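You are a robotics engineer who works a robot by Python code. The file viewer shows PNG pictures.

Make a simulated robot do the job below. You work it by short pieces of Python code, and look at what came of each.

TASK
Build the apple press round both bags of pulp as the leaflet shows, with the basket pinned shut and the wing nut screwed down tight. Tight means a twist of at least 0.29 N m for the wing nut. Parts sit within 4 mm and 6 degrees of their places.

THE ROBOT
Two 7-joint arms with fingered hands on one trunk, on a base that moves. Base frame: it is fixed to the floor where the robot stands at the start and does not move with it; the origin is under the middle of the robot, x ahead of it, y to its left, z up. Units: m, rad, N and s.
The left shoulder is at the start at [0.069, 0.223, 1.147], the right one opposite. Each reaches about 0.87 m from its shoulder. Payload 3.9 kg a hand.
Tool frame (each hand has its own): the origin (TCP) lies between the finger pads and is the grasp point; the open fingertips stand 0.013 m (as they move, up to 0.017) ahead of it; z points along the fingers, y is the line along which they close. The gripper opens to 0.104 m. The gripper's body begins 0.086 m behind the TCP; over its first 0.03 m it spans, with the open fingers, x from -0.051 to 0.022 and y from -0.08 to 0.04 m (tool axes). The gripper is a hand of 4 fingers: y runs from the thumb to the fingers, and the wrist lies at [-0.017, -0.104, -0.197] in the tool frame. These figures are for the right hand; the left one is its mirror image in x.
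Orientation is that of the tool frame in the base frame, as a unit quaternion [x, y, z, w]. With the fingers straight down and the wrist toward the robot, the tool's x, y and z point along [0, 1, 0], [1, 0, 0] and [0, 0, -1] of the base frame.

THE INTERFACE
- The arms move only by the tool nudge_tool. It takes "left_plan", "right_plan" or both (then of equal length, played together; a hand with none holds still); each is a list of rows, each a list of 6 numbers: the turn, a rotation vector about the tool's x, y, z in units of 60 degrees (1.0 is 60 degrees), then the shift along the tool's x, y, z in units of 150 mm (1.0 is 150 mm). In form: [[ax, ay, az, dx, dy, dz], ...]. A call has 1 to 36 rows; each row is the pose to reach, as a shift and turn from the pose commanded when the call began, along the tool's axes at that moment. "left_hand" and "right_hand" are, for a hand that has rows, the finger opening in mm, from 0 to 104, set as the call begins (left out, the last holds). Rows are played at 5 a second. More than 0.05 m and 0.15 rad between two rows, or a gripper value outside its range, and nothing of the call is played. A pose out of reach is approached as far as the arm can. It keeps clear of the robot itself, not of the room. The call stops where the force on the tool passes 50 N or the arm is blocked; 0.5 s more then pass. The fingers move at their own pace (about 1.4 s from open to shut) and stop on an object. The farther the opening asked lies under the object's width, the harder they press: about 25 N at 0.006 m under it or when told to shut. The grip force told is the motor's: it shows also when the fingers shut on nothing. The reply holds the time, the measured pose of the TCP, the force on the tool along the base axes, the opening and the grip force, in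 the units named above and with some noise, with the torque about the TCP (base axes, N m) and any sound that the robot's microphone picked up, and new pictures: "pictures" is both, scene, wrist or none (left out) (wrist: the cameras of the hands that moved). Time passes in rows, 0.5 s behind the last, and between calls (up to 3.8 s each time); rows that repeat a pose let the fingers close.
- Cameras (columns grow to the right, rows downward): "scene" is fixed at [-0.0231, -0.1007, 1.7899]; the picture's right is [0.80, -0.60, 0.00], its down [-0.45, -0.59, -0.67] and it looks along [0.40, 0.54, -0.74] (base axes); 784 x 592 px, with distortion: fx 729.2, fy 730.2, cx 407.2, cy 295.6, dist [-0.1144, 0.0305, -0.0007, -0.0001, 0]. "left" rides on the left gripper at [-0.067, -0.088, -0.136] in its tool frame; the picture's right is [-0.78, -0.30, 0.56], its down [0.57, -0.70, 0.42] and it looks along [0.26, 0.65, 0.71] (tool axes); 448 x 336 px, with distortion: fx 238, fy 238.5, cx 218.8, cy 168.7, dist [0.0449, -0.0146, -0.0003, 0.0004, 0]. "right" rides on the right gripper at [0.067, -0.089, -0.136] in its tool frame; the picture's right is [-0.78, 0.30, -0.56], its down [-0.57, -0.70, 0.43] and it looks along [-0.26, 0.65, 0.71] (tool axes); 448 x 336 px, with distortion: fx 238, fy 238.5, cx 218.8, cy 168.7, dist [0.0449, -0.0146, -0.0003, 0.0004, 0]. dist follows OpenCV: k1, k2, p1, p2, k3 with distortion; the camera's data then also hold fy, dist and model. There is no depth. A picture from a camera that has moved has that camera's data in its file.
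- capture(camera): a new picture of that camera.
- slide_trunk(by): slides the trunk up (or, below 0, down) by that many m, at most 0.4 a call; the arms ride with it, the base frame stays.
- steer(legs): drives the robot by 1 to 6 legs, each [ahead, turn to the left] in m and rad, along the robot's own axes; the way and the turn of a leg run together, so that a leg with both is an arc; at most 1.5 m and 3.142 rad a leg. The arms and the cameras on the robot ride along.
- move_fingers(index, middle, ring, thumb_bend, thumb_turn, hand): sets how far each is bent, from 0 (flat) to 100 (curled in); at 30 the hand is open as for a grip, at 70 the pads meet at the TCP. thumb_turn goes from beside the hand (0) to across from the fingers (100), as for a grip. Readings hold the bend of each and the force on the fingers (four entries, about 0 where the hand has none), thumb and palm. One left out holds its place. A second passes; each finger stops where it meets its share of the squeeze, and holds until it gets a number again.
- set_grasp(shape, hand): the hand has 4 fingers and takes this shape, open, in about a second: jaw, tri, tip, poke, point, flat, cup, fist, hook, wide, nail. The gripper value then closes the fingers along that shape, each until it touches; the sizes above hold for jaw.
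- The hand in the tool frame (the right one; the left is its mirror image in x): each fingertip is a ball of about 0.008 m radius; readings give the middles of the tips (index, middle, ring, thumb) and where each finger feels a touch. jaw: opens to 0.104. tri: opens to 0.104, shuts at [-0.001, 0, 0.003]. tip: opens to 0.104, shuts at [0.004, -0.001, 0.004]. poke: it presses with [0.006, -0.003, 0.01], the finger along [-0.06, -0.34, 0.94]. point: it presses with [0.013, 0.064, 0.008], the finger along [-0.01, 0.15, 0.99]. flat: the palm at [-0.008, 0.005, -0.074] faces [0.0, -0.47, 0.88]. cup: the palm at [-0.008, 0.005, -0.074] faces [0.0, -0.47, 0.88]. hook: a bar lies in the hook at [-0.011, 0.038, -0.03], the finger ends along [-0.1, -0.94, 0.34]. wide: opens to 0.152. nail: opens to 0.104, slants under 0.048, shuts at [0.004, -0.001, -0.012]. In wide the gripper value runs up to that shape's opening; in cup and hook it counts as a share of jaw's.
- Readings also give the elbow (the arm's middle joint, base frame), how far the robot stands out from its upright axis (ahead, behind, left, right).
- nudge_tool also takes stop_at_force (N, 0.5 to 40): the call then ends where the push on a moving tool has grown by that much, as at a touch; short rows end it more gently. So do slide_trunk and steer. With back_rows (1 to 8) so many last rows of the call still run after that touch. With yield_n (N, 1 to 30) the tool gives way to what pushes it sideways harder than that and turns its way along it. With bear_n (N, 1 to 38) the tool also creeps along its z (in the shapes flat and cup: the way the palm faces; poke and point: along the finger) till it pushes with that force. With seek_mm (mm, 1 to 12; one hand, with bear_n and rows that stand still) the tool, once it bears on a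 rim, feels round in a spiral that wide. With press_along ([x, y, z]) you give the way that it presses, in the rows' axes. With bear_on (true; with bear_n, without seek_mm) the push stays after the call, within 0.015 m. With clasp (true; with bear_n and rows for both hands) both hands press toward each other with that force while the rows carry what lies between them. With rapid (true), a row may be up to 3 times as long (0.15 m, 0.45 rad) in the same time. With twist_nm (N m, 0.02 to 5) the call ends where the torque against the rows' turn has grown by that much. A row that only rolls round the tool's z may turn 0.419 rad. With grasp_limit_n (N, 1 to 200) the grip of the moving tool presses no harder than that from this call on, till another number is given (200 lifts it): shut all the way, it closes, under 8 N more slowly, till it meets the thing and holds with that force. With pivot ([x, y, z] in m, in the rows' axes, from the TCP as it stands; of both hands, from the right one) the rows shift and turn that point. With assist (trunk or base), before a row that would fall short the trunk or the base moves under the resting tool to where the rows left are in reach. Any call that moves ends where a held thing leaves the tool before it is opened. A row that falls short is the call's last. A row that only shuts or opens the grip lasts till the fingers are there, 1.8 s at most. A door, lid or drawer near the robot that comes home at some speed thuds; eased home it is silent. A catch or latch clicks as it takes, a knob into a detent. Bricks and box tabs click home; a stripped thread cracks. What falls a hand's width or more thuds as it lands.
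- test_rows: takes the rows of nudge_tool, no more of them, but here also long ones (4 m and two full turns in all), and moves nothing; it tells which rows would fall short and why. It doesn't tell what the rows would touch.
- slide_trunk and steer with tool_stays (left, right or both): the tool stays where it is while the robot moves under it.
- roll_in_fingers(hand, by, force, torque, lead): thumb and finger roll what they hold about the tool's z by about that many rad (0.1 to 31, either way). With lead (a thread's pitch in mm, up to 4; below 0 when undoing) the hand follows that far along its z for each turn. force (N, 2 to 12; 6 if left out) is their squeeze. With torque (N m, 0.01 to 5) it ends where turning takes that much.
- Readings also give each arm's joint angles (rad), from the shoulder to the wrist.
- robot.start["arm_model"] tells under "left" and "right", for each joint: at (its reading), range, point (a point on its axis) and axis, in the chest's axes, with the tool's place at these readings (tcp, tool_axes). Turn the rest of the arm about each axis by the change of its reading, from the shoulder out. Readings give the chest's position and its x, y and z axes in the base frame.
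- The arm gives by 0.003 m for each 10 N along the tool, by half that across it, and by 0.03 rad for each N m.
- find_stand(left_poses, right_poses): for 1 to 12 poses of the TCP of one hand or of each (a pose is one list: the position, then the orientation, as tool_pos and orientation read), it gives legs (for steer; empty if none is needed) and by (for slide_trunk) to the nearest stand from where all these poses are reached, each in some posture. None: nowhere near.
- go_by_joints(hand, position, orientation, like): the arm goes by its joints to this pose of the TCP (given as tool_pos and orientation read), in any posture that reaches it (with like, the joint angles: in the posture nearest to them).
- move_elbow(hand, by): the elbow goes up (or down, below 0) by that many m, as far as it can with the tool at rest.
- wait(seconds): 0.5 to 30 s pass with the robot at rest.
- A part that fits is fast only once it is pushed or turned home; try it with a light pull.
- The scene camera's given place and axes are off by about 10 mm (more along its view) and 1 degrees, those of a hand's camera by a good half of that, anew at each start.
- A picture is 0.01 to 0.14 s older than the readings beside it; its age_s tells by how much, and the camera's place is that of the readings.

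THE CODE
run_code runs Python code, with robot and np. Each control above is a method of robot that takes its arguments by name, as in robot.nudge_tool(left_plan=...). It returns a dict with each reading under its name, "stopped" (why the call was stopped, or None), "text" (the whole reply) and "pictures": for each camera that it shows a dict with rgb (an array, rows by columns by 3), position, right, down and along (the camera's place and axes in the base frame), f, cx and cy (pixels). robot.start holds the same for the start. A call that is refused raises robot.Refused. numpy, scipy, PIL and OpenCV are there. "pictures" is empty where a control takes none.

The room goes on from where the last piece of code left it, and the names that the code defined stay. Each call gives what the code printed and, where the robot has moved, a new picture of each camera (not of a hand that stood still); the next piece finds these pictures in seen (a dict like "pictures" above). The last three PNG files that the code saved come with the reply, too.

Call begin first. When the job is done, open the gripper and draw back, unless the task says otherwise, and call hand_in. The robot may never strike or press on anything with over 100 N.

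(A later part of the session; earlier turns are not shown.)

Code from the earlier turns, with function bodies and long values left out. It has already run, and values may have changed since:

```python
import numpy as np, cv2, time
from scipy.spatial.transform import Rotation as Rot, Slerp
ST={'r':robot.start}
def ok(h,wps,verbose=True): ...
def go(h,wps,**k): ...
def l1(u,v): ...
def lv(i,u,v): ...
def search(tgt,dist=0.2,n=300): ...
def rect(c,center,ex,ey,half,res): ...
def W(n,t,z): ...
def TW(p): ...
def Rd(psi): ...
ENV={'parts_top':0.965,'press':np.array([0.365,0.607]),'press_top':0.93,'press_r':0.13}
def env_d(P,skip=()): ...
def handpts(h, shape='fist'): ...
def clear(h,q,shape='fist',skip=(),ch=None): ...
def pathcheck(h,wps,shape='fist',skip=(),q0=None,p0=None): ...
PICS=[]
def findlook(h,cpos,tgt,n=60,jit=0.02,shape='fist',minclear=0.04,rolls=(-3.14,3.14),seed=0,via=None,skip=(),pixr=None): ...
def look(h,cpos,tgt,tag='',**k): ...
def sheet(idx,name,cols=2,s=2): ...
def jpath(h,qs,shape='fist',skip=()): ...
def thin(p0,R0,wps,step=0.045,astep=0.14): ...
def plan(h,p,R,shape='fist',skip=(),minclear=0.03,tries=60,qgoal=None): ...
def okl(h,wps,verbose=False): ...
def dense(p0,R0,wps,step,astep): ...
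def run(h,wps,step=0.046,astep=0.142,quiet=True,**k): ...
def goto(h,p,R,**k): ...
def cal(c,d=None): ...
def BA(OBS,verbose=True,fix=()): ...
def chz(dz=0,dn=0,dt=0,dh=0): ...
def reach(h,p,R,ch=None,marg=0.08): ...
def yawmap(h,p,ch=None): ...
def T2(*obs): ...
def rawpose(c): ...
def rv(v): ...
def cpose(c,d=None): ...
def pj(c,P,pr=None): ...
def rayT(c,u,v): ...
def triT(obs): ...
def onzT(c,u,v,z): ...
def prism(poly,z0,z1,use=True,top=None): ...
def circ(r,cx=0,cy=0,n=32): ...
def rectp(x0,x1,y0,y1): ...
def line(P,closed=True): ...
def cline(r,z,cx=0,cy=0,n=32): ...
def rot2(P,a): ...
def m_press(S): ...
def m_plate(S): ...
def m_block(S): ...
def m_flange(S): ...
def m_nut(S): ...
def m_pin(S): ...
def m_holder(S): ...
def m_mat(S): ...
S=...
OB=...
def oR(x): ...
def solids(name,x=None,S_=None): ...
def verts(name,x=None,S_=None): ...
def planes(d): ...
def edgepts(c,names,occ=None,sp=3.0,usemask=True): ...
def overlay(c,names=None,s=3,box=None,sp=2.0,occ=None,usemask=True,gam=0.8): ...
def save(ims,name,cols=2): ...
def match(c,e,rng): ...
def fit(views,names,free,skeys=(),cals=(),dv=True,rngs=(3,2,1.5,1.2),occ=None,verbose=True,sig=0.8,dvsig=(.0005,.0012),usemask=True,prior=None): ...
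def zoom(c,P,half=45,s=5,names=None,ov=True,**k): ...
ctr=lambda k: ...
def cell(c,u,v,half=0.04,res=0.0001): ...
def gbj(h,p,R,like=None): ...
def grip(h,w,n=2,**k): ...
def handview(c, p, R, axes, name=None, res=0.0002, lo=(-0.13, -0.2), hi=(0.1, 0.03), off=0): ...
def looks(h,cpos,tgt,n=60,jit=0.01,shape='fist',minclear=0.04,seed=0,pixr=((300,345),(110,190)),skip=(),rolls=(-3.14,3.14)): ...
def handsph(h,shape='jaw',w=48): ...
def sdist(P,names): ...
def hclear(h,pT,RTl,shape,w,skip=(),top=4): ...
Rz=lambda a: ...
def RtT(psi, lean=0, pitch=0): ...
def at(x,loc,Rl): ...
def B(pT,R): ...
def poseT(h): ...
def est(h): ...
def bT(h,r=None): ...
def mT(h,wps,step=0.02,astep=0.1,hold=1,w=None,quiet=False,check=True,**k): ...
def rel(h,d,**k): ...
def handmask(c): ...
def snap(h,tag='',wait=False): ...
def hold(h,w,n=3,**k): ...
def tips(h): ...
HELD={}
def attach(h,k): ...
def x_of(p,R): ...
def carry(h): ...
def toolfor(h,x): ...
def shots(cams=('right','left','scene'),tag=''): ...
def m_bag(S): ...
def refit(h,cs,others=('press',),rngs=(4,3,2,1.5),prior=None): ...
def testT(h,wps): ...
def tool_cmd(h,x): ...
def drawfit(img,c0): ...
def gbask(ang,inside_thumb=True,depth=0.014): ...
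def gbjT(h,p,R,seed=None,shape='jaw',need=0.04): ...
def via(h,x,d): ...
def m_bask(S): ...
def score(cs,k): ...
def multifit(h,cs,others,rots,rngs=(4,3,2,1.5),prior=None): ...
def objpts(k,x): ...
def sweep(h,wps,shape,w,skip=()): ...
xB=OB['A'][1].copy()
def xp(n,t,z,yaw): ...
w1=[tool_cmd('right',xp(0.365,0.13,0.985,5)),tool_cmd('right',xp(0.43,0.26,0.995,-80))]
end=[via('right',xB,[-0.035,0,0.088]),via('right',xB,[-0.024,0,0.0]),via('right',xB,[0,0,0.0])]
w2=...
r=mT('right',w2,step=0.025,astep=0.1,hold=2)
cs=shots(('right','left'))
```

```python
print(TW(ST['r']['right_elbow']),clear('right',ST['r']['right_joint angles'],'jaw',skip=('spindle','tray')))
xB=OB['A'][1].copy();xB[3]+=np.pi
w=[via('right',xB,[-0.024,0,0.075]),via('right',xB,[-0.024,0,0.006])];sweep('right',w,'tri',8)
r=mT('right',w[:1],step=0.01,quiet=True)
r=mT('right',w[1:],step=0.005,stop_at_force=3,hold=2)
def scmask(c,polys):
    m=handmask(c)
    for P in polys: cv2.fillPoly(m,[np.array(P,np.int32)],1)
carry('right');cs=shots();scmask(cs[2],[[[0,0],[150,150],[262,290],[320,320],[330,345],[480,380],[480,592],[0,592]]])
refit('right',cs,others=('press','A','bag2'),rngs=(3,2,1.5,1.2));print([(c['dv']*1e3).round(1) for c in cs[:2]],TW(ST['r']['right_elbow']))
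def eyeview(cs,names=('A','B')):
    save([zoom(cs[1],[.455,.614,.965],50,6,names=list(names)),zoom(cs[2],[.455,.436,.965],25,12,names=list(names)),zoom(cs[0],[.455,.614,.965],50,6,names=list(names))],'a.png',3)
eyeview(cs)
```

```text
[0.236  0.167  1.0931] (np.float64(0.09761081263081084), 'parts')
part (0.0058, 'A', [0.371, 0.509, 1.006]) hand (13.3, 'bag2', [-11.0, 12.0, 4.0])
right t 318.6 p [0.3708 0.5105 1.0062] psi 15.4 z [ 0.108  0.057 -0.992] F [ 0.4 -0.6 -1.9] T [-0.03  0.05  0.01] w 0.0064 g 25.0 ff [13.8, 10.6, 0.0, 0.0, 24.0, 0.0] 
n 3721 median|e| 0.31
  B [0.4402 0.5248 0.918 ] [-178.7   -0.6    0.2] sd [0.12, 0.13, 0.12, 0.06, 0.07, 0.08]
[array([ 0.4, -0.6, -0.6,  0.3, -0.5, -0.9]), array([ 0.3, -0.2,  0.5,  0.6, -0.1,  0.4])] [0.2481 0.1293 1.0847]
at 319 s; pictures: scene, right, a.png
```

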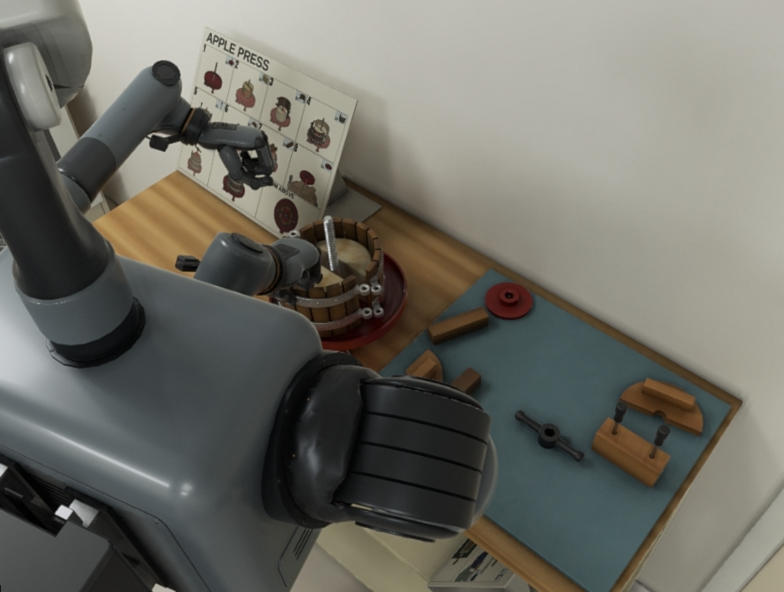

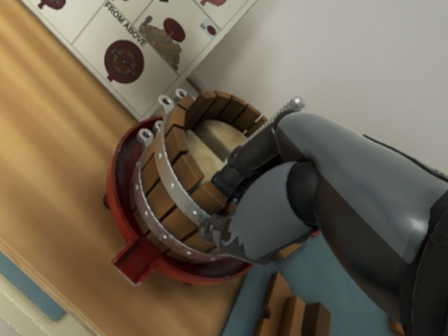

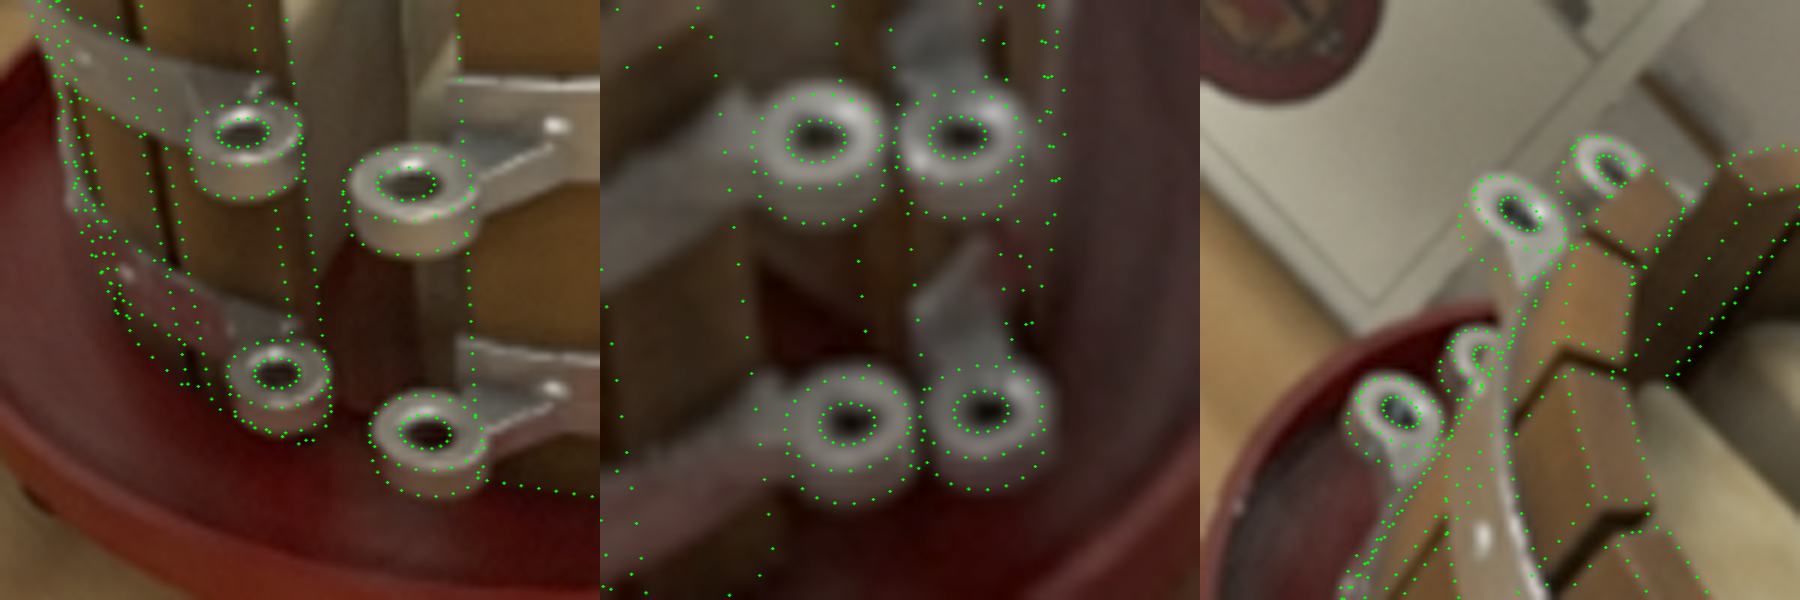

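```python
r=mT('right',[via('right',xB,[-0.022,0,0.003])],step=0.002)
r=mT('right',[via('right',xB,[-0.022,0,-0.003])],step=0.001,stop_at_force=3)
def look3(k='B',others=('press','A','bag2')):
    carry('right');cs=shots();scmask(cs[2],[[[0,0],[150,150],[262,290],[320,320],[330,345],[480,380],[480,592],[0,592]]])
    refit('right',cs,others=others,rngs=(3,2,1.5,1.2));print('F',TW(ST['r']['right_mean force']).round(1) if 'right_mean force' in ST['r'] else '');return cs
cs=look3()
r=mT('right',[via('right',xB,[-0.020,0,0.0008]),via('right',xB,[-0.007,0,0.0008])],step=0.002,stop_at_force=3,hold=2)
cs=look3();eyeview(cs)
```

```text
right t 320.2 p [0.3714 0.5086 1.0021] psi 15.4 z [ 0.115  0.064 -0.991] F [-0.5  0.  -2.9] T [-0.03  0.03  0.  ] w 0.0064 g 24.8 ff [13.8, 10.6, 0.0, 0.1, 24.1, 0.0] 
right t 322.2 p [0.3735 0.5088 0.999 ] psi 14.9 z [ 0.114  0.062 -0.992] F [-0.6 -0.8 -1.3] T [-0.03  0.08 -0.01] w 0.0064 g 24.8 ff [14.0, 10.7, 0.0, 0.0, 24.4, 0.1] STOP: stopped in row 7 (right hand): the force on the tool changed by as much as was asked; the commanded pose now lies on the row's line, as far along as the tool got
    ["stopped in row 7 (right hand): the force on the tool changed by as much as was asked; the commanded pose now lies on the row's line, as far along as the tool got"]
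n 3821 median|e| 0.31
  B [0.4432 0.5238 0.9106] [-178.9    0.     0.1] sd [0.13, 0.13, 0.12, 0.07, 0.07, 0.08]
F [ 0.1 -0.1 -1.6]
right t 324.8 p [0.3869 0.5085 0.9997] psi 14.9 z [ 0.114  0.062 -0.992] F [ 0.2 -0.4 -2.6] T [-0.01  0.07  0.  ] w 0.0059 g 25.0 ff [12.9, 9.7, 0.0, 0.1, 22.3, 0.1] 
n 3782 median|e| 0.34
  B [0.4568 0.5231 0.9122] [-179.4    0.1   -0.7] sd [0.12, 0.13, 0.13, 0.07, 0.07, 0.08]
F [ 0.1 -0.  -2.3]
at 325 s; pictures: scene, right, a.png
```

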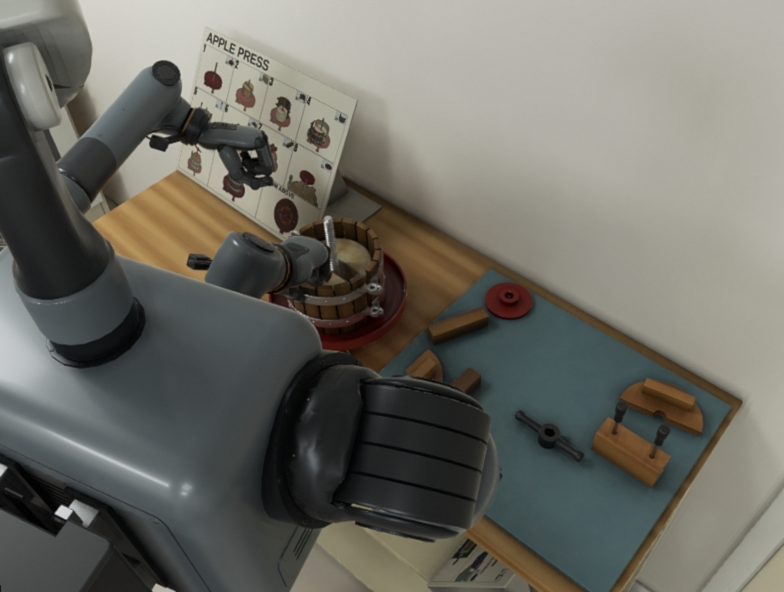

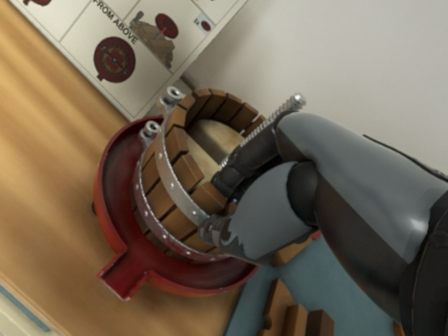

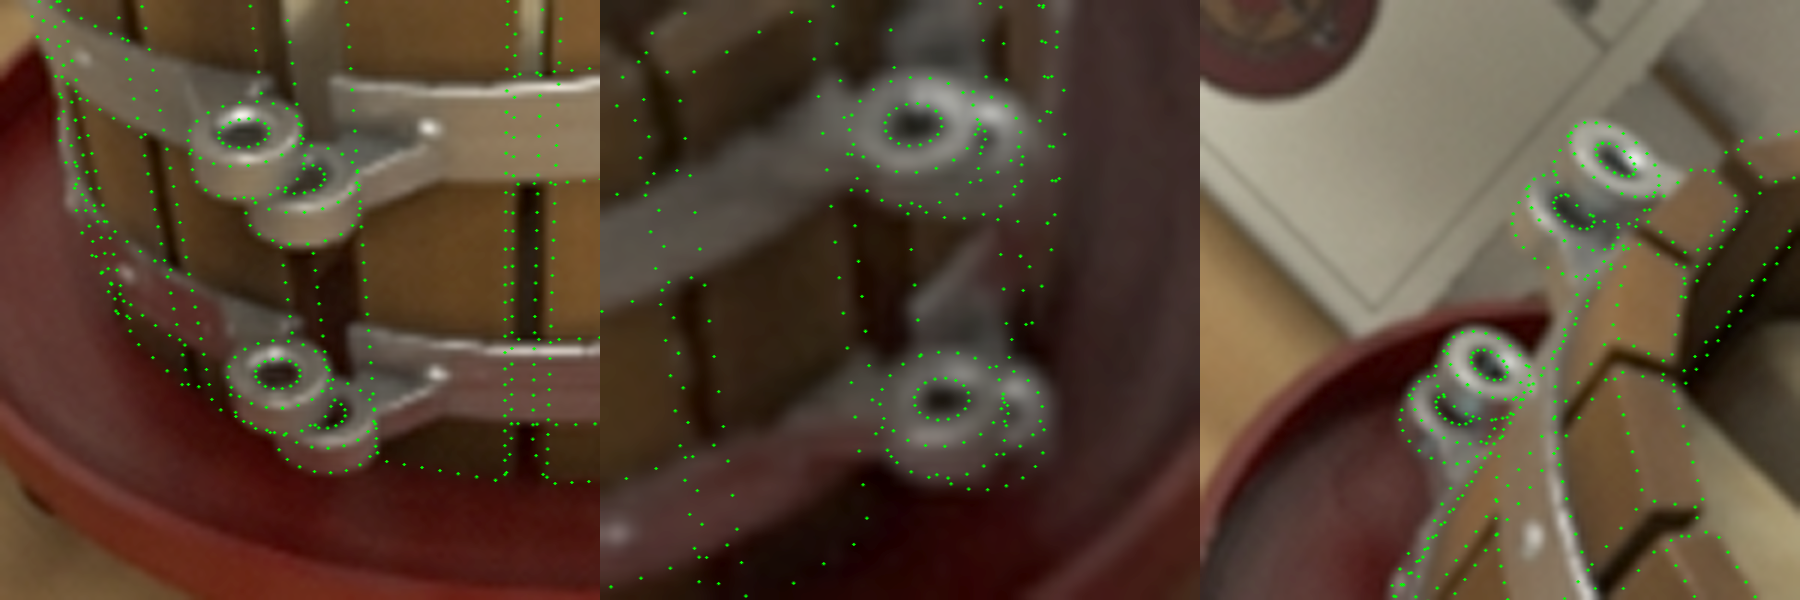

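```python
r=mT('right',[via('right',xB,[-0.004,0.0003,0.0003]),via('right',xB,[0.0005,0.0003,0.0])],step=0.001,stop_at_force=4,hold=2)
def lookAB():
    carry('right');cs=shots();scmask(cs[2],[[[0,0],[150,150],[262,290],[320,320],[330,345],[480,380],[480,592],[0,592]]])
    fit(cs,['A','B','press'],{'A':(0,1,3),'B':range(6)},rngs=(2,1.5,1.2));attach('right','B');eyes();print('F',TW(ST['r']['right_mean force']).round(1));return cs
def eyepos(k,side,upper=True):
    # side +1: the half's own left
    z=(S['eL'] if side>0 else S['eR'])+S['eD']*upper;x=OB[k][1];return x[:3]+oR(x)@[0,side*S['eY'],z]
def eyes():
    for nm,s in(('left',1),('right',-1)):
        print(nm,'A',eyepos('A',s),'B-A upper',((eyepos('B',-s)-eyepos('A',s))*1e3).round(1),'lower',((eyepos('B',-s,0)-eyepos('A',s,0))*1e3).round(1))
cs=lookAB();eyeview(cs)
```

```text
right t 327.9 p [0.3949 0.51   0.9988] psi 15.3 z [ 0.104  0.067 -0.992] F [ 0.6 -0.5 -2.5] T [-0.03  0.04  0.04] w 0.0059 g 25.1 ff [12.9, 9.6, 0.0, 0.0, 22.3, 0.0] 
n 3702 median|e| 0.35
  A [0.4641 0.5241 0.9111] [1.3 0.  0. ] sd [0.1, 0.1, 0.08]
  B [0.4646 0.5256 0.9113] [-179.2    0.3   -0.3] sd [0.12, 0.13, 0.13, 0.07, 0.07, 0.08]
left A [0.4621 0.6131 0.9958] B-A upper [ 1.   1.2 -8.9] lower [ 1.2  1.5 -8.9]
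right A [0.466  0.435  0.9862] B-A upper [-0.6  1.1  9.4] lower [-0.3  1.4  9.4]
F [-0.1  0.2 -2.1]
at 328 s; pictures: scene, right, a.png
```

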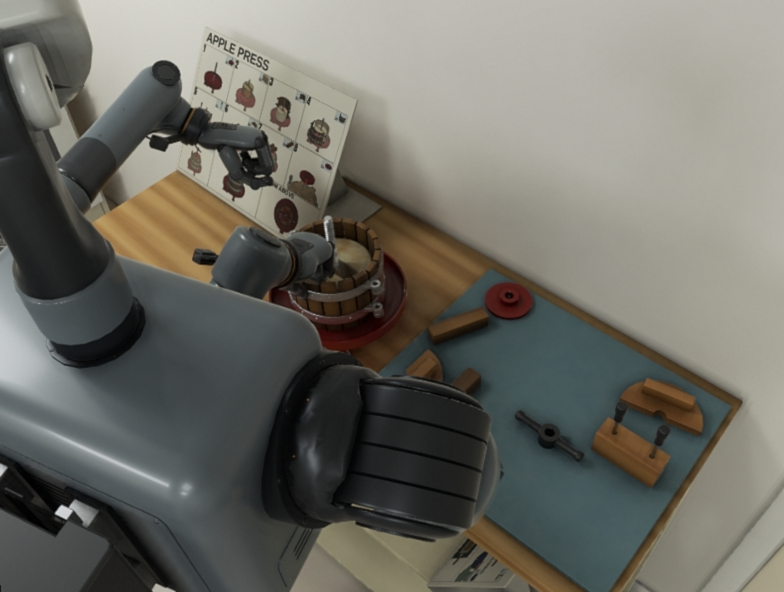

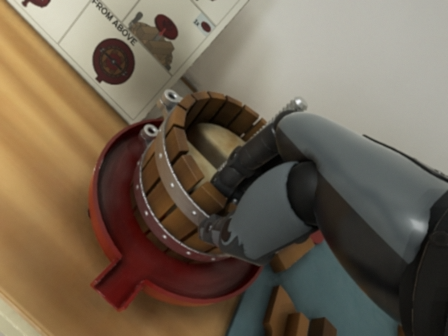

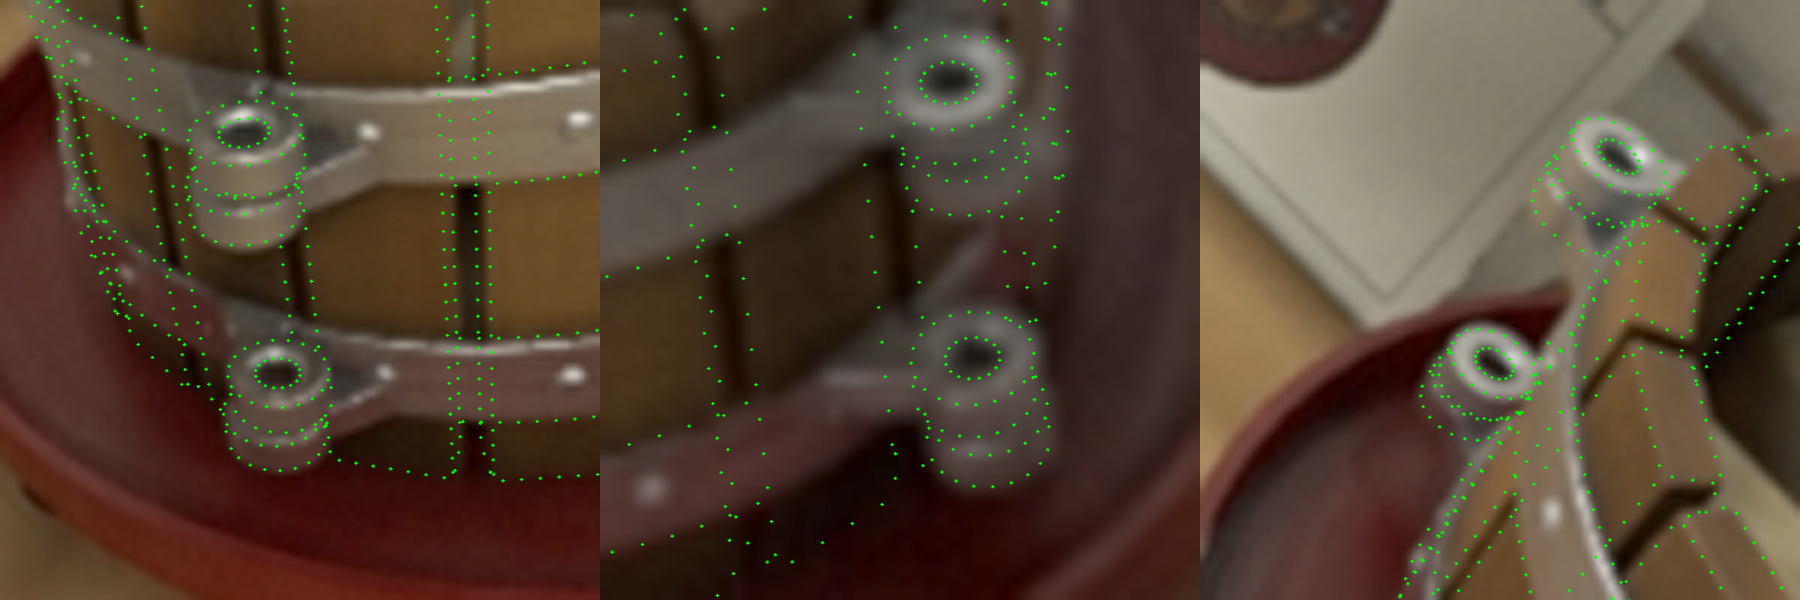

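```python
xB=OB['A'][1].copy();xB[3]+=np.pi;xB[2]=0.9106
r=mT('right',[via('right',xB,[0,-0.0002,0.0])],step=0.001,hold=3)
cs=lookAB()
```

```text
right t 329.5 p [0.3958 0.509  1.0006] psi 15.8 z [ 0.098  0.064 -0.993] F [ 0.2 -0.4 -2.7] T [-0.06 -0.02 -0.02] w 0.0057 g 25.2 ff [13.0, 9.8, 0.1, 0.0, 22.3, 0.0] 
n 3720 median|e| 0.32
  A [0.4641 0.5241 0.9111] [1.3 0.  0. ] sd [0.1, 0.1, 0.08]
  B [0.464  0.5244 0.9108] [-179.     0.1    0.1] sd [0.12, 0.13, 0.13, 0.07, 0.07, 0.08]
left A [0.462  0.6131 0.9958] B-A upper [ 0.5  0.2 -9.7] lower [ 0.4  0.3 -9.7]
right A [0.4662 0.435  0.9862] B-A upper [-0.5  0.1  9.2] lower [-0.6  0.2  9.2]
F [-0.3  0.1 -2. ]
at 330 s; pictures: scene
```

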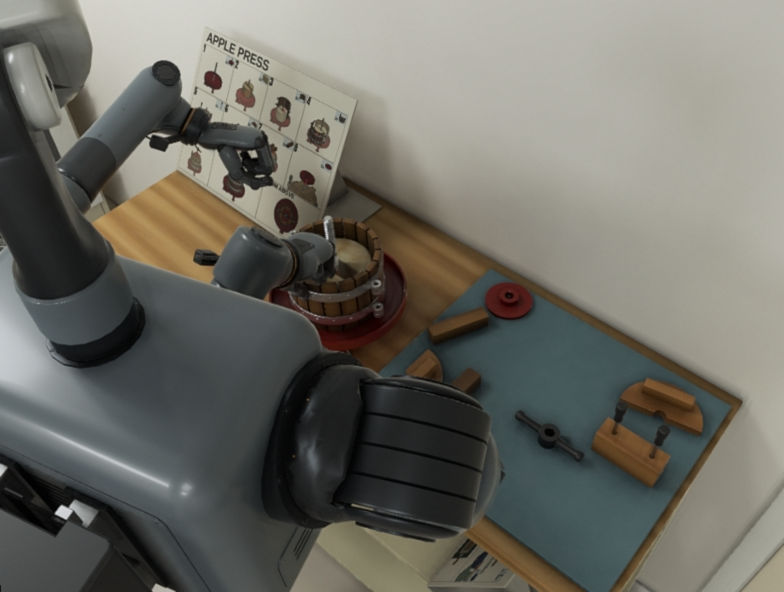

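```python
r=rel('right',[0,0,-0.001],hold=2)
r=hold('right',0,n=4,grasp_limit_n=8)
r=hold('right',24,n=4);tips('right')
p,R=est('right');zt=R.apply([0,0,1])
r=mT('right',[(p-zt*0.035,R)],step=0.006)
r=rel('right',[0,-0.02,0.05],step=0.02,hold=2)
HELD.pop('right');cs=shots();scmask(cs[2],[[[0,0],[150,150],[262,290],[320,320],[330,345],[480,380],[480,592],[0,592]]]);OB['B'][1][4:]=0
fit(cs,['A','B','press','bag1','bag2'],{'A':(0,1,3),'B':(0,1,2,3),'bag1':(0,1,3),'bag2':(0,1,3)},rngs=(2,1.5,1.2));eyes();eyeview(cs)
```

```text
right t 330.7 p [0.3952 0.509  0.9996] psi 15.9 z [ 0.099  0.066 -0.993] F [-0.1  1.9 -0.1] T [-0.1   0.03  0.02] w 0.0057 g 25.2 ff [12.9, 10.1, 0.1, 0.0, 22.5, 0.0] 
right t 331.8 p [0.3952 0.5088 0.9997] psi 15.8 z [ 0.099  0.066 -0.993] F [ 0.1 -0.1  0.1] T [0.   0.01 0.01] w 0.0073 g 8.0 ff [5.7, 3.5, 0.0, 0.0, 8.8, 0.0] 
right t 333.8 p [0.3948 0.5086 0.9986] psi 15.9 z [ 0.095  0.061 -0.994] F [ 0.1 -0.7 -0.1] T [ 0.01 -0.    0.01] w 0.0229 g 0.0 ff [0.1, 0.0, 0.0, 0.1, 0.0, 0.1] 
tips [[8.8, 20.0, 4.1], [-10.6, 19.3, 4.3], [-29.9, -6.8, -54.2], [-0.1, -20.8, 3.3]] [61.0, 61.0, 95.0, 61.0, 100.0] {}
right t 335.3 p [0.3903 0.506  1.0329] psi 15.9 z [ 0.094  0.063 -0.994] F [-0.4 -1.3 -0.5] T [0.05 0.02 0.04] w 0.0229 g 0.1 ff [0.1, 0.1, 0.1, 0.0, 0.0, 0.1] 
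right t 336.4 p [0.3923 0.4854 1.0844] psi 15.9 z [ 0.094  0.063 -0.994] F [-0.9 -0.1  0.1] T [ 0.01  0.01 -0.01] w 0.0229 g 0.0 ff [0.1, 0.0, 0.1, 0.0, 0.0, 0.0] 
n 4117 median|e| 0.32
  A [0.4641 0.524  0.9111] [1.3 0.  0. ] sd [0.1, 0.11, 0.08]
  B [0.4638 0.5241 0.911 ] [-178.2    0.     0. ] sd [0.08, 0.09, 0.11, 0.06]
  bag1 [0.4661 0.5252 0.9161] [0.8 0.  0. ] sd [0.23, 0.4, 0.5]
  bag2 [0.4632 0.5251 0.9163] [180.5   0.    0. ] sd [0.17, 0.43, 0.3]
left A [0.4621 0.613  0.9958] B-A upper [-1.1  0.1 -9.7] lower [-1.1  0.1 -9.7]
right A [0.4661 0.4349 0.9862] B-A upper [0.6 0.1 9.5] lower [0.6 0.1 9.5]
at 337 s; pictures: scene, right, a.png
```

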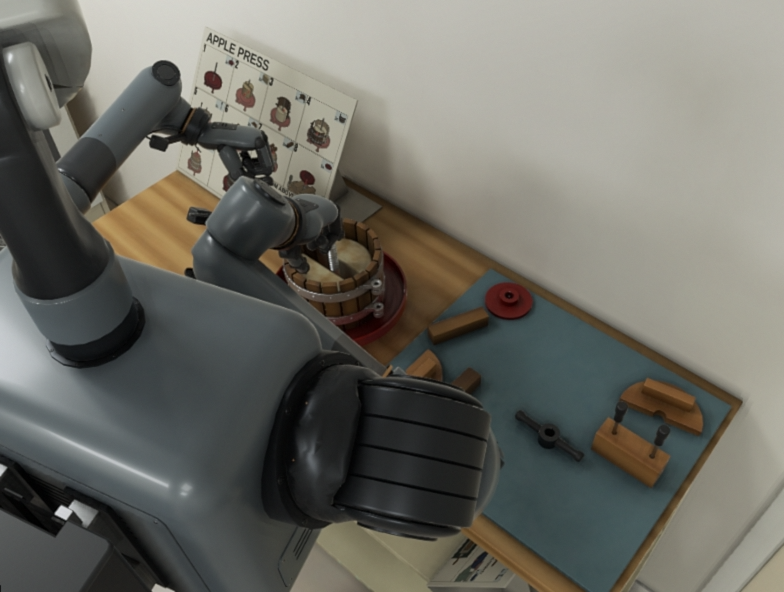

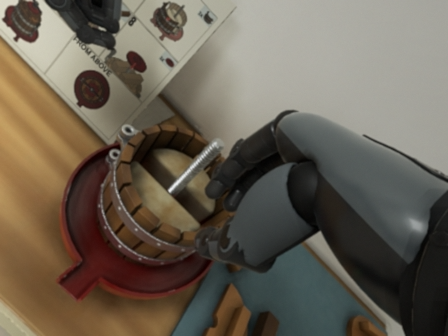

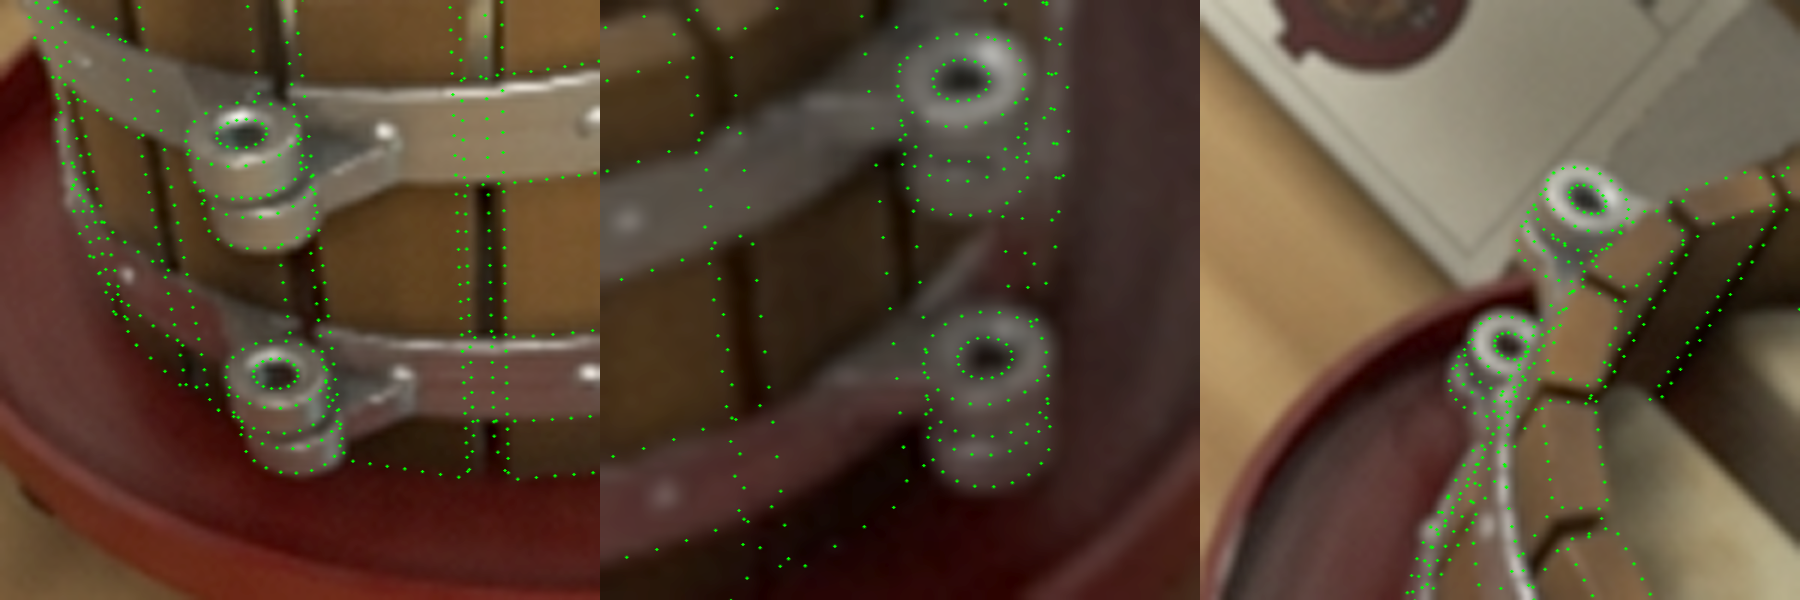

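```python
ENV['press_top']=1.02;ENV['press_r']=0.1
r=mT('right',[(np.array([0.42,0.42,1.13]),RtT(15))],step=0.03,w=32,quiet=True)
pp=OB['pin1'][1][:3].copy()
r=goto('right',*B(pp+[0.0,0.0,0.07],RtT(20)),shape='jaw');bT('right');print(r['right_joint angles'],TW(r['right_elbow']))
c=snap('right','pin',wait=True);c2=snap('scene')
save([overlay(c,['pin1','pin2','hold','pl2','nut'],s=3,sp=4)],'a.png')
```

```text
right t 340.4 p [0.521  0.0472 1.05  ] psi 19.4 z [-0.     0.006 -1.   ] F [ 0.3  0.4 -0.1] T [0.   0.   0.02] w 0.0295 g 0.0 ff [0.0, 0.0, 0.0, 0.0, 0.1, 0.0] 
[-0.339, 0.716, 0.143, 2.368, 0.602, -1.309, 0.318] [ 0.1239 -0.1352  1.1359]
at 341 s; pictures: scene, right, a.png
```

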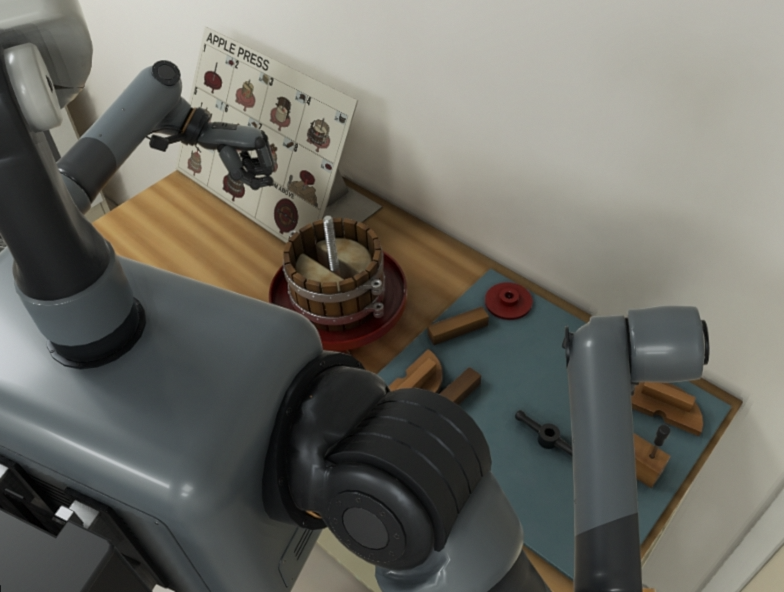

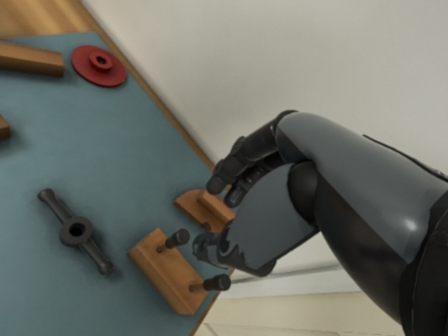

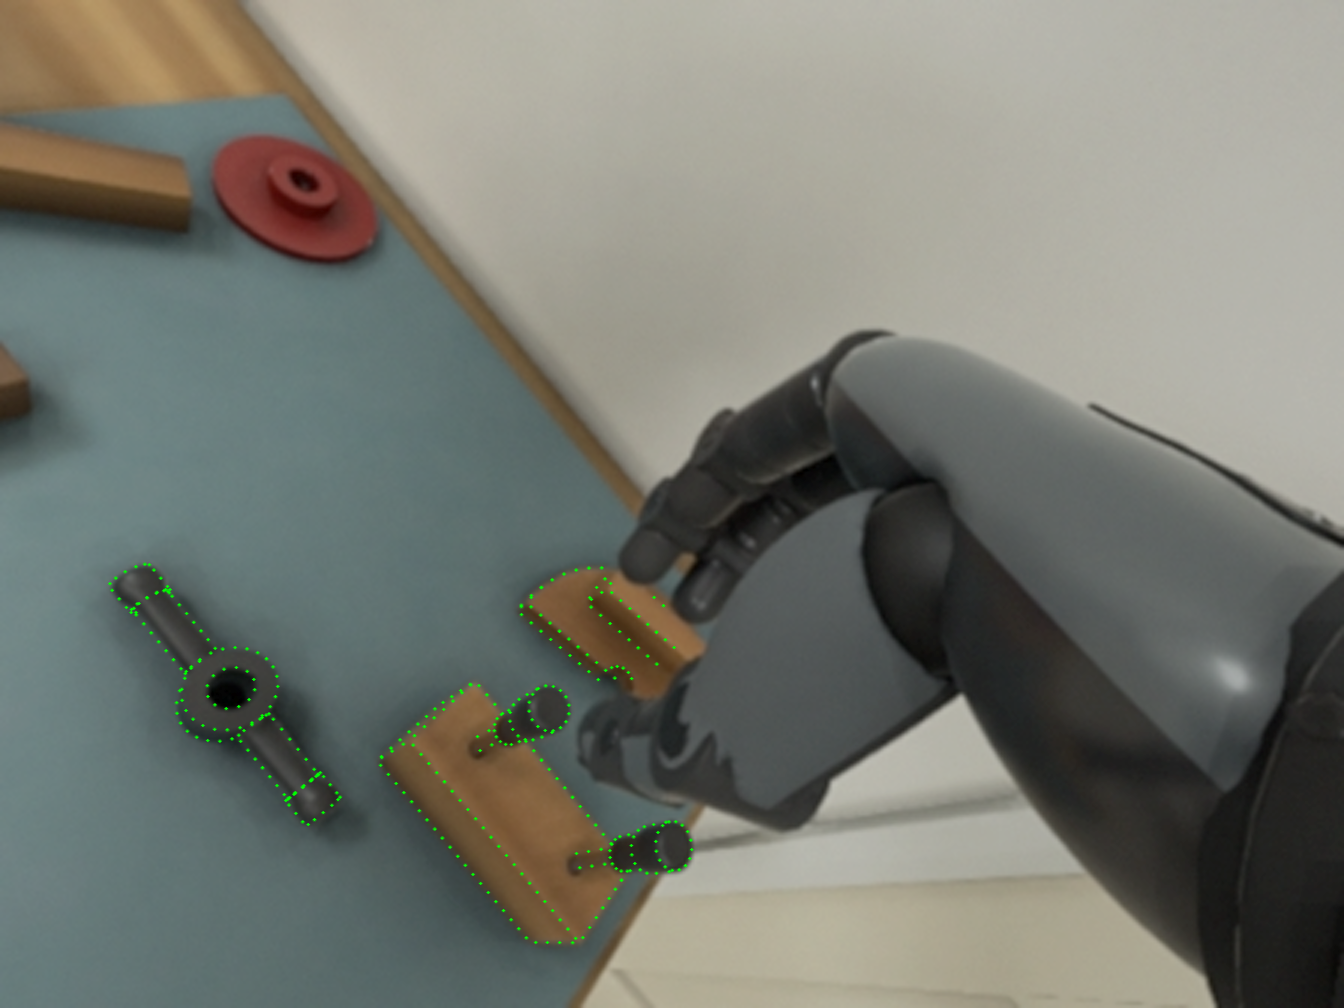

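```python
S['iL']=0.106
fit([PICS[i] for i in(11,14,15,16,17,19,22)]+[c],['pin1','pin2','hold','nut','pl2'],{'pin1':(0,1,2,4,5),'pin2':(0,1,2,4,5)},['iR','iR2','iR3','iH2','iH1'],rngs=(2,1.5,1.2),occ=['pin1','pin2','hold'])
def pinpose(k,psi,depth=0.007):
    x=OB[k][1];R=Rot.from_rotvec([x[4],x[5],0])*RtT(psi);return x[:3]-R.apply([-0.0012,0.001,0.0032-depth]),R
pg,Rg=pinpose('pin1',20,0.008);print(pg,hclear('right',pg,Rg,'tri',30,top=3))
r=mT('right',[(pg+[0,0,0.025],Rg)],hold=2)
r=mT('right',[(pg,Rg)],step=0.004,stop_at_force=3,hold=2)
if not r['stopped']:
    r=hold('right',0,n=8,grasp_limit_n=12);tips('right');attach('right','pin1')
    c=snap('right','pin',wait=True);save([zoom(c,OB['pin1'][1][:3]-[0,0,0.03],60,7,names=['pin1','hold'])],'a.png')
```

```text
n 3402 median|e| 0.19
  pin1 [0.5238 0.0423 0.9812] [ 0.  -0.7 -0.4] sd [0.17, 0.16, 0.34, 0.32, 0.35]
  pin2 [ 0.5267 -0.0194  0.9819] [0.  0.  0.8] sd [0.23, 0.2, 0.37, 0.42, 0.48]
{'iR': 7.4, 'iR2': 5.7, 'iR3': 2.7, 'iH2': 32.0, 'iH1': 13.4}
[0.5225 0.043  0.9764] [(7.8, 'pin1', [8.0, 23.0, 4.0]), (25.9, 'pin2', [-34.0, 11.0, -39.0]), (49.7, 'hold', [8.0, 23.0, 4.0])]
right t 341.9 p [0.5207 0.0411 1.0028] psi 20.4 z [ 0.007 -0.017 -1.   ] F [-0.3 -0.   0.6] T [ 0.01 -0.02 -0.01] w 0.0295 g 0.0 ff [0.1, 0.0, 0.0, 0.1, 0.0, 0.0] 
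right t 343.9 p [0.5252 0.0417 0.9759] psi 20.4 z [ 0.007 -0.017 -1.   ] F [-0.2 -0.1  0.7] T [-0.02 -0.01 -0.04] w 0.0295 g 0.0 ff [0.0, 0.0, 0.0, 0.0, 0.0, 0.0] 
right t 346.4 p [0.5252 0.042  0.9756] psi 20.4 z [ 0.007 -0.017 -1.   ] F [ 0.2 -0.1  0.7] T [-0.    0.03  0.04] w 0.0053 g 10.3 ff [7.3, 3.4, 0.0, 0.0, 9.2, 0.0] 
tips [[7.7, 13.0, 3.9], [-11.0, 6.7, 3.0], [-30.0, -6.0, -62.8], [0.6, -12.1, 2.6]] [66.0, 70.0, 100.0, 67.0, 100.0] {'right_touch': [[0.0053, 0.008, 0.0037], [-0.0056, 0.0048, 0.0044], None, [0.0008, -0.0065, 0.0031]]}
at 347 s; pictures: scene, right, a.png
```

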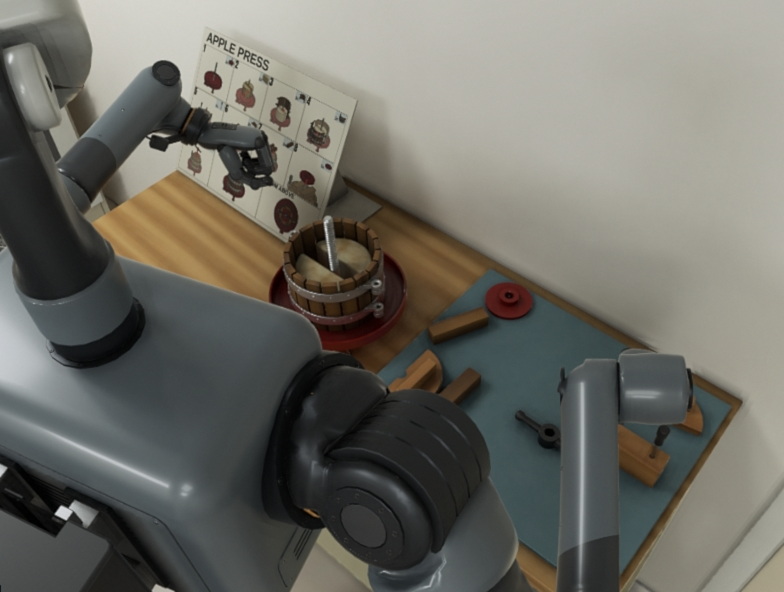

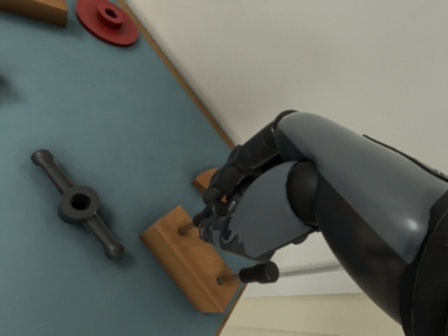

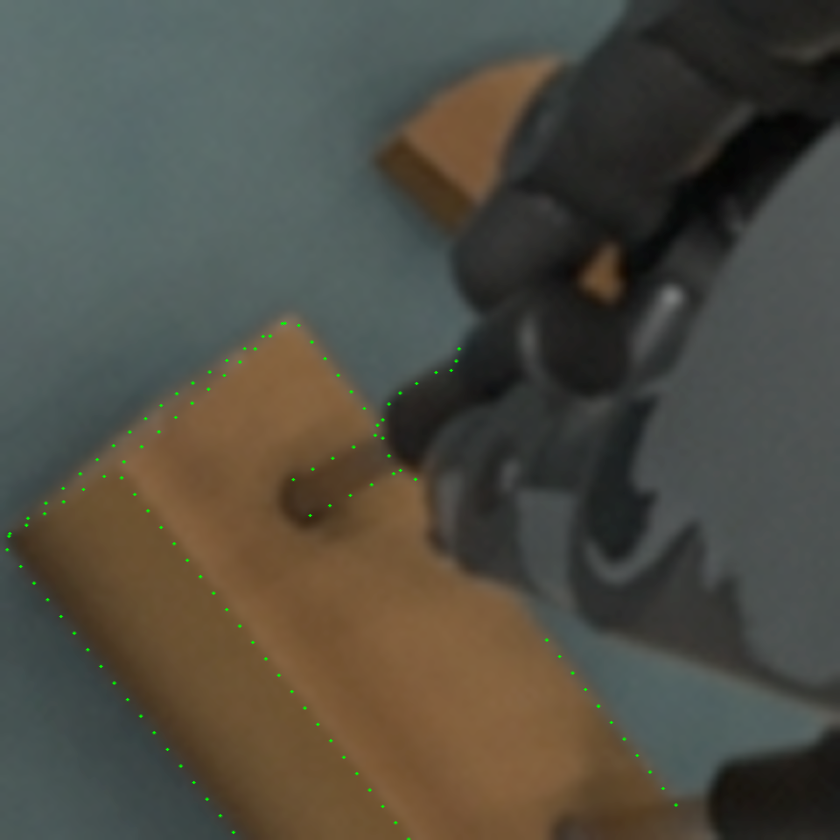

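```python
r=rel('right',[0,0,0.05],step=0.005,stop_at_force=4,hold=2);tips('right')
if not r['stopped']:
    r=rel('right',[0,0.02,0.085],step=0.02,quiet=True)
    carry('right');c=snap('right','pin',wait=True);c2=snap('scene');tips('right')
    save([zoom(c,OB['pin1'][1][:3]-[0,0,0.05],60,7,names=['pin1'],usemask=False),zoom(c2,OB['pin1'][1][:3]-[0,0,0.05],60,7,names=['pin1'],usemask=False)],'a.png')
```

```text
right t 349.5 p [0.5247 0.0402 1.0266] psi 20.4 z [ 0.007 -0.017 -1.   ] F [-0.5  0.8  1. ] T [ 0.01  0.01 -0.01] w 0.0045 g 12.2 ff [8.7, 2.9, 0.0, 0.1, 10.6, 0.0] 
tips [[7.7, 13.0, 3.9], [-11.0, 6.7, 3.0], [-30.3, -4.1, -65.0], [0.6, -12.1, 2.6]] [65.0, 70.0, 100.0, 68.0, 100.0] {'right_touch': [[0.0058, 0.0088, 0.0048], [-0.0059, 0.0048, 0.0039], None, [0.0009, -0.0062, 0.0031]]}
tips [[7.8, 12.9, 4.7], [-10.5, 8.0, 3.6], [-30.3, -4.1, -65.0], [-0.5, -10.5, 2.2]] [65.0, 70.0, 100.0, 68.0, 100.0] {'right_touch': [[0.0058, 0.0092, 0.0049], [-0.0059, 0.005, 0.0039], None, [0.0009, -0.0046, 0.0025]]}
at 351 s; pictures: scene, right, a.png
```

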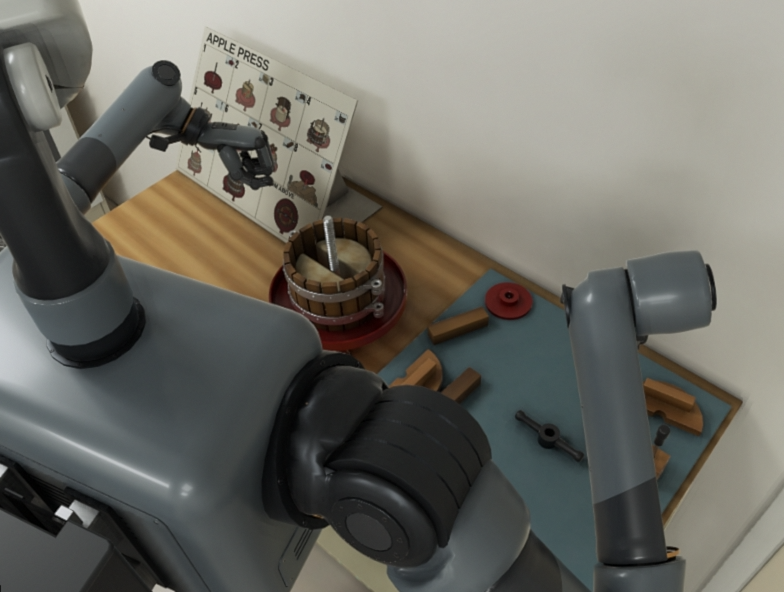

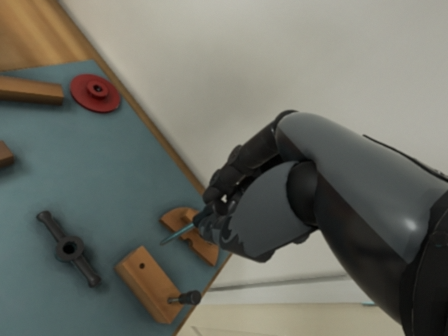

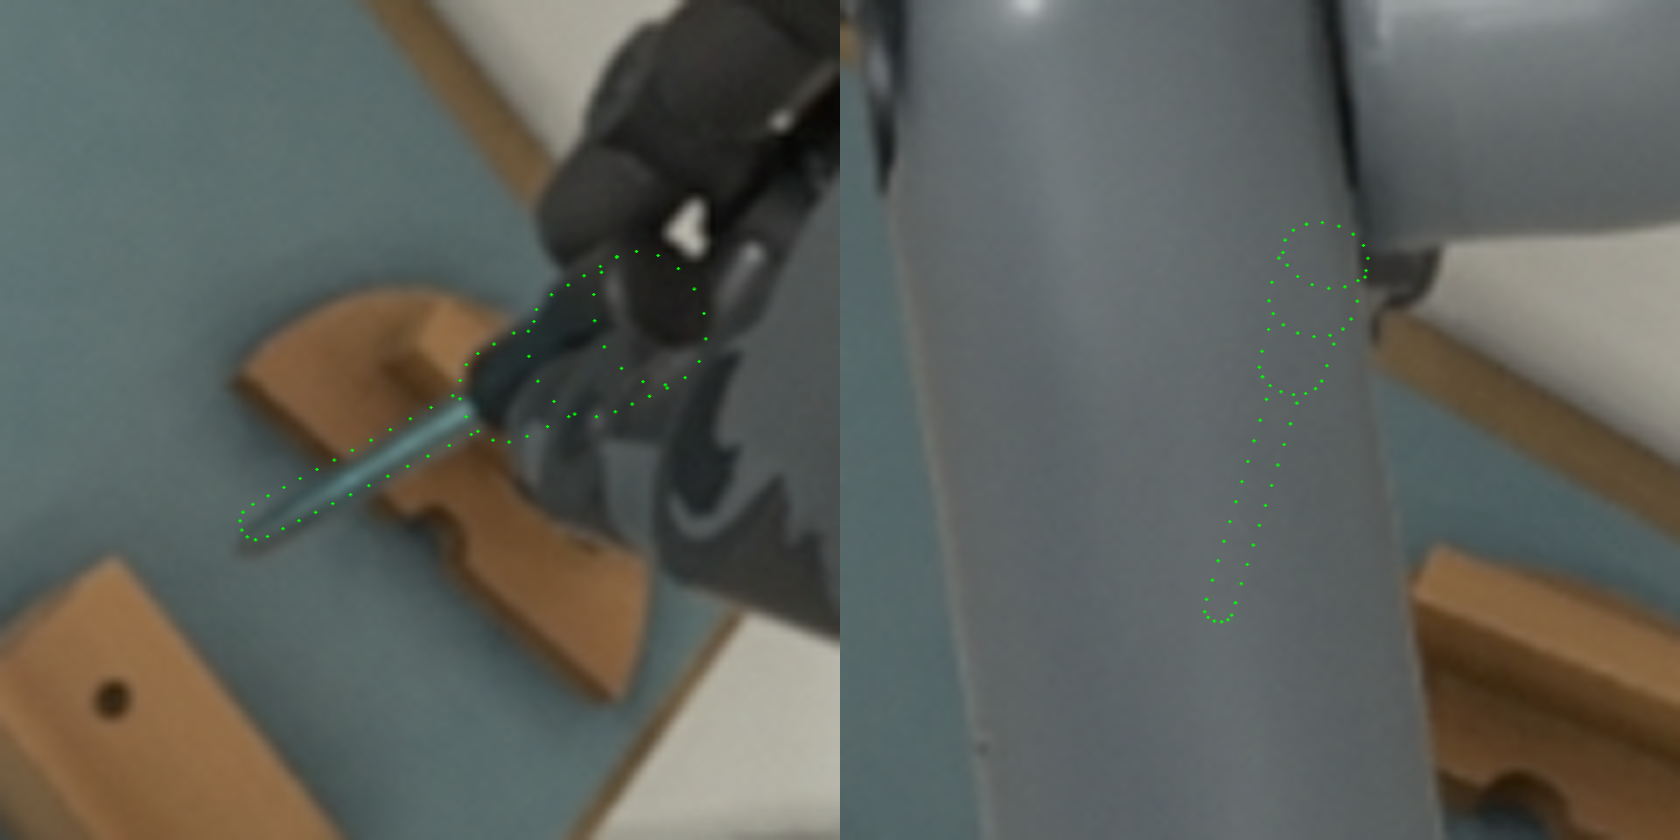

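```python
eL=(eyepos('A',1)*0.55+eyepos('B',-1)*0.45)[:2];eR=(eyepos('A',-1)*0.45+eyepos('B',1)*0.55)[:2];zE=eyepos('A',1)[2]+S['eT']/2;print(eL,eR,zE)
wps=[(np.array([0.48,0.3,1.14]),RtT(25)),(np.array([0.42,0.48,1.14]),RtT(30)),(np.array([0.42,0.58,1.14]),RtT(30)),(np.array([eL[0],eL[1]+0.003,1.122]),RtT(30))]
sweep('right',wps,'tri',14);testT('right',wps+[(np.array([eL[0],eL[1],1.02]),RtT(30))])
r=mT('right',wps,step=0.025,hold=3);print(r['right_joint angles'],TW(r['right_elbow']))
carry('right');cs=shots(('right','left'))
tipp=lambda k:OB[k][1][:3]-oR(OB[k][1])[:,2]*S['iL']
save([zoom(cs[0],tipp('pin1'),50,8,names=['pin1'],usemask=False),zoom(cs[1],tipp('pin1')+[0,0,0.01],70,6,names=['pin1'],usemask=False)],'a.png')
```

```text
[0.4616 0.6131] [0.4664 0.435 ] 0.9989919741259914
part (0.0097, 'B', [0.455, 0.61, 1.125]) hand (46.6, 'press', [-11.0, 15.0, 4.0])
20 every row is in reach
right t 357.1 p [0.4645 0.6166 1.1203] psi 29.8 z [-0.002  0.001 -1.   ] F [ 0.5 -0.1 -0.9] T [ 0.07 -0.02  0.02] w 0.005 g 11.7 ff [10.1, 3.7, 0.0, 0.0, 11.5, 0.0] 
[1.234, 0.133, -1.159, 1.459, 0.567, -1.478, 1.278] [0.3814 0.2031 1.2549]
at 358 s; pictures: scene, right, a.png
```

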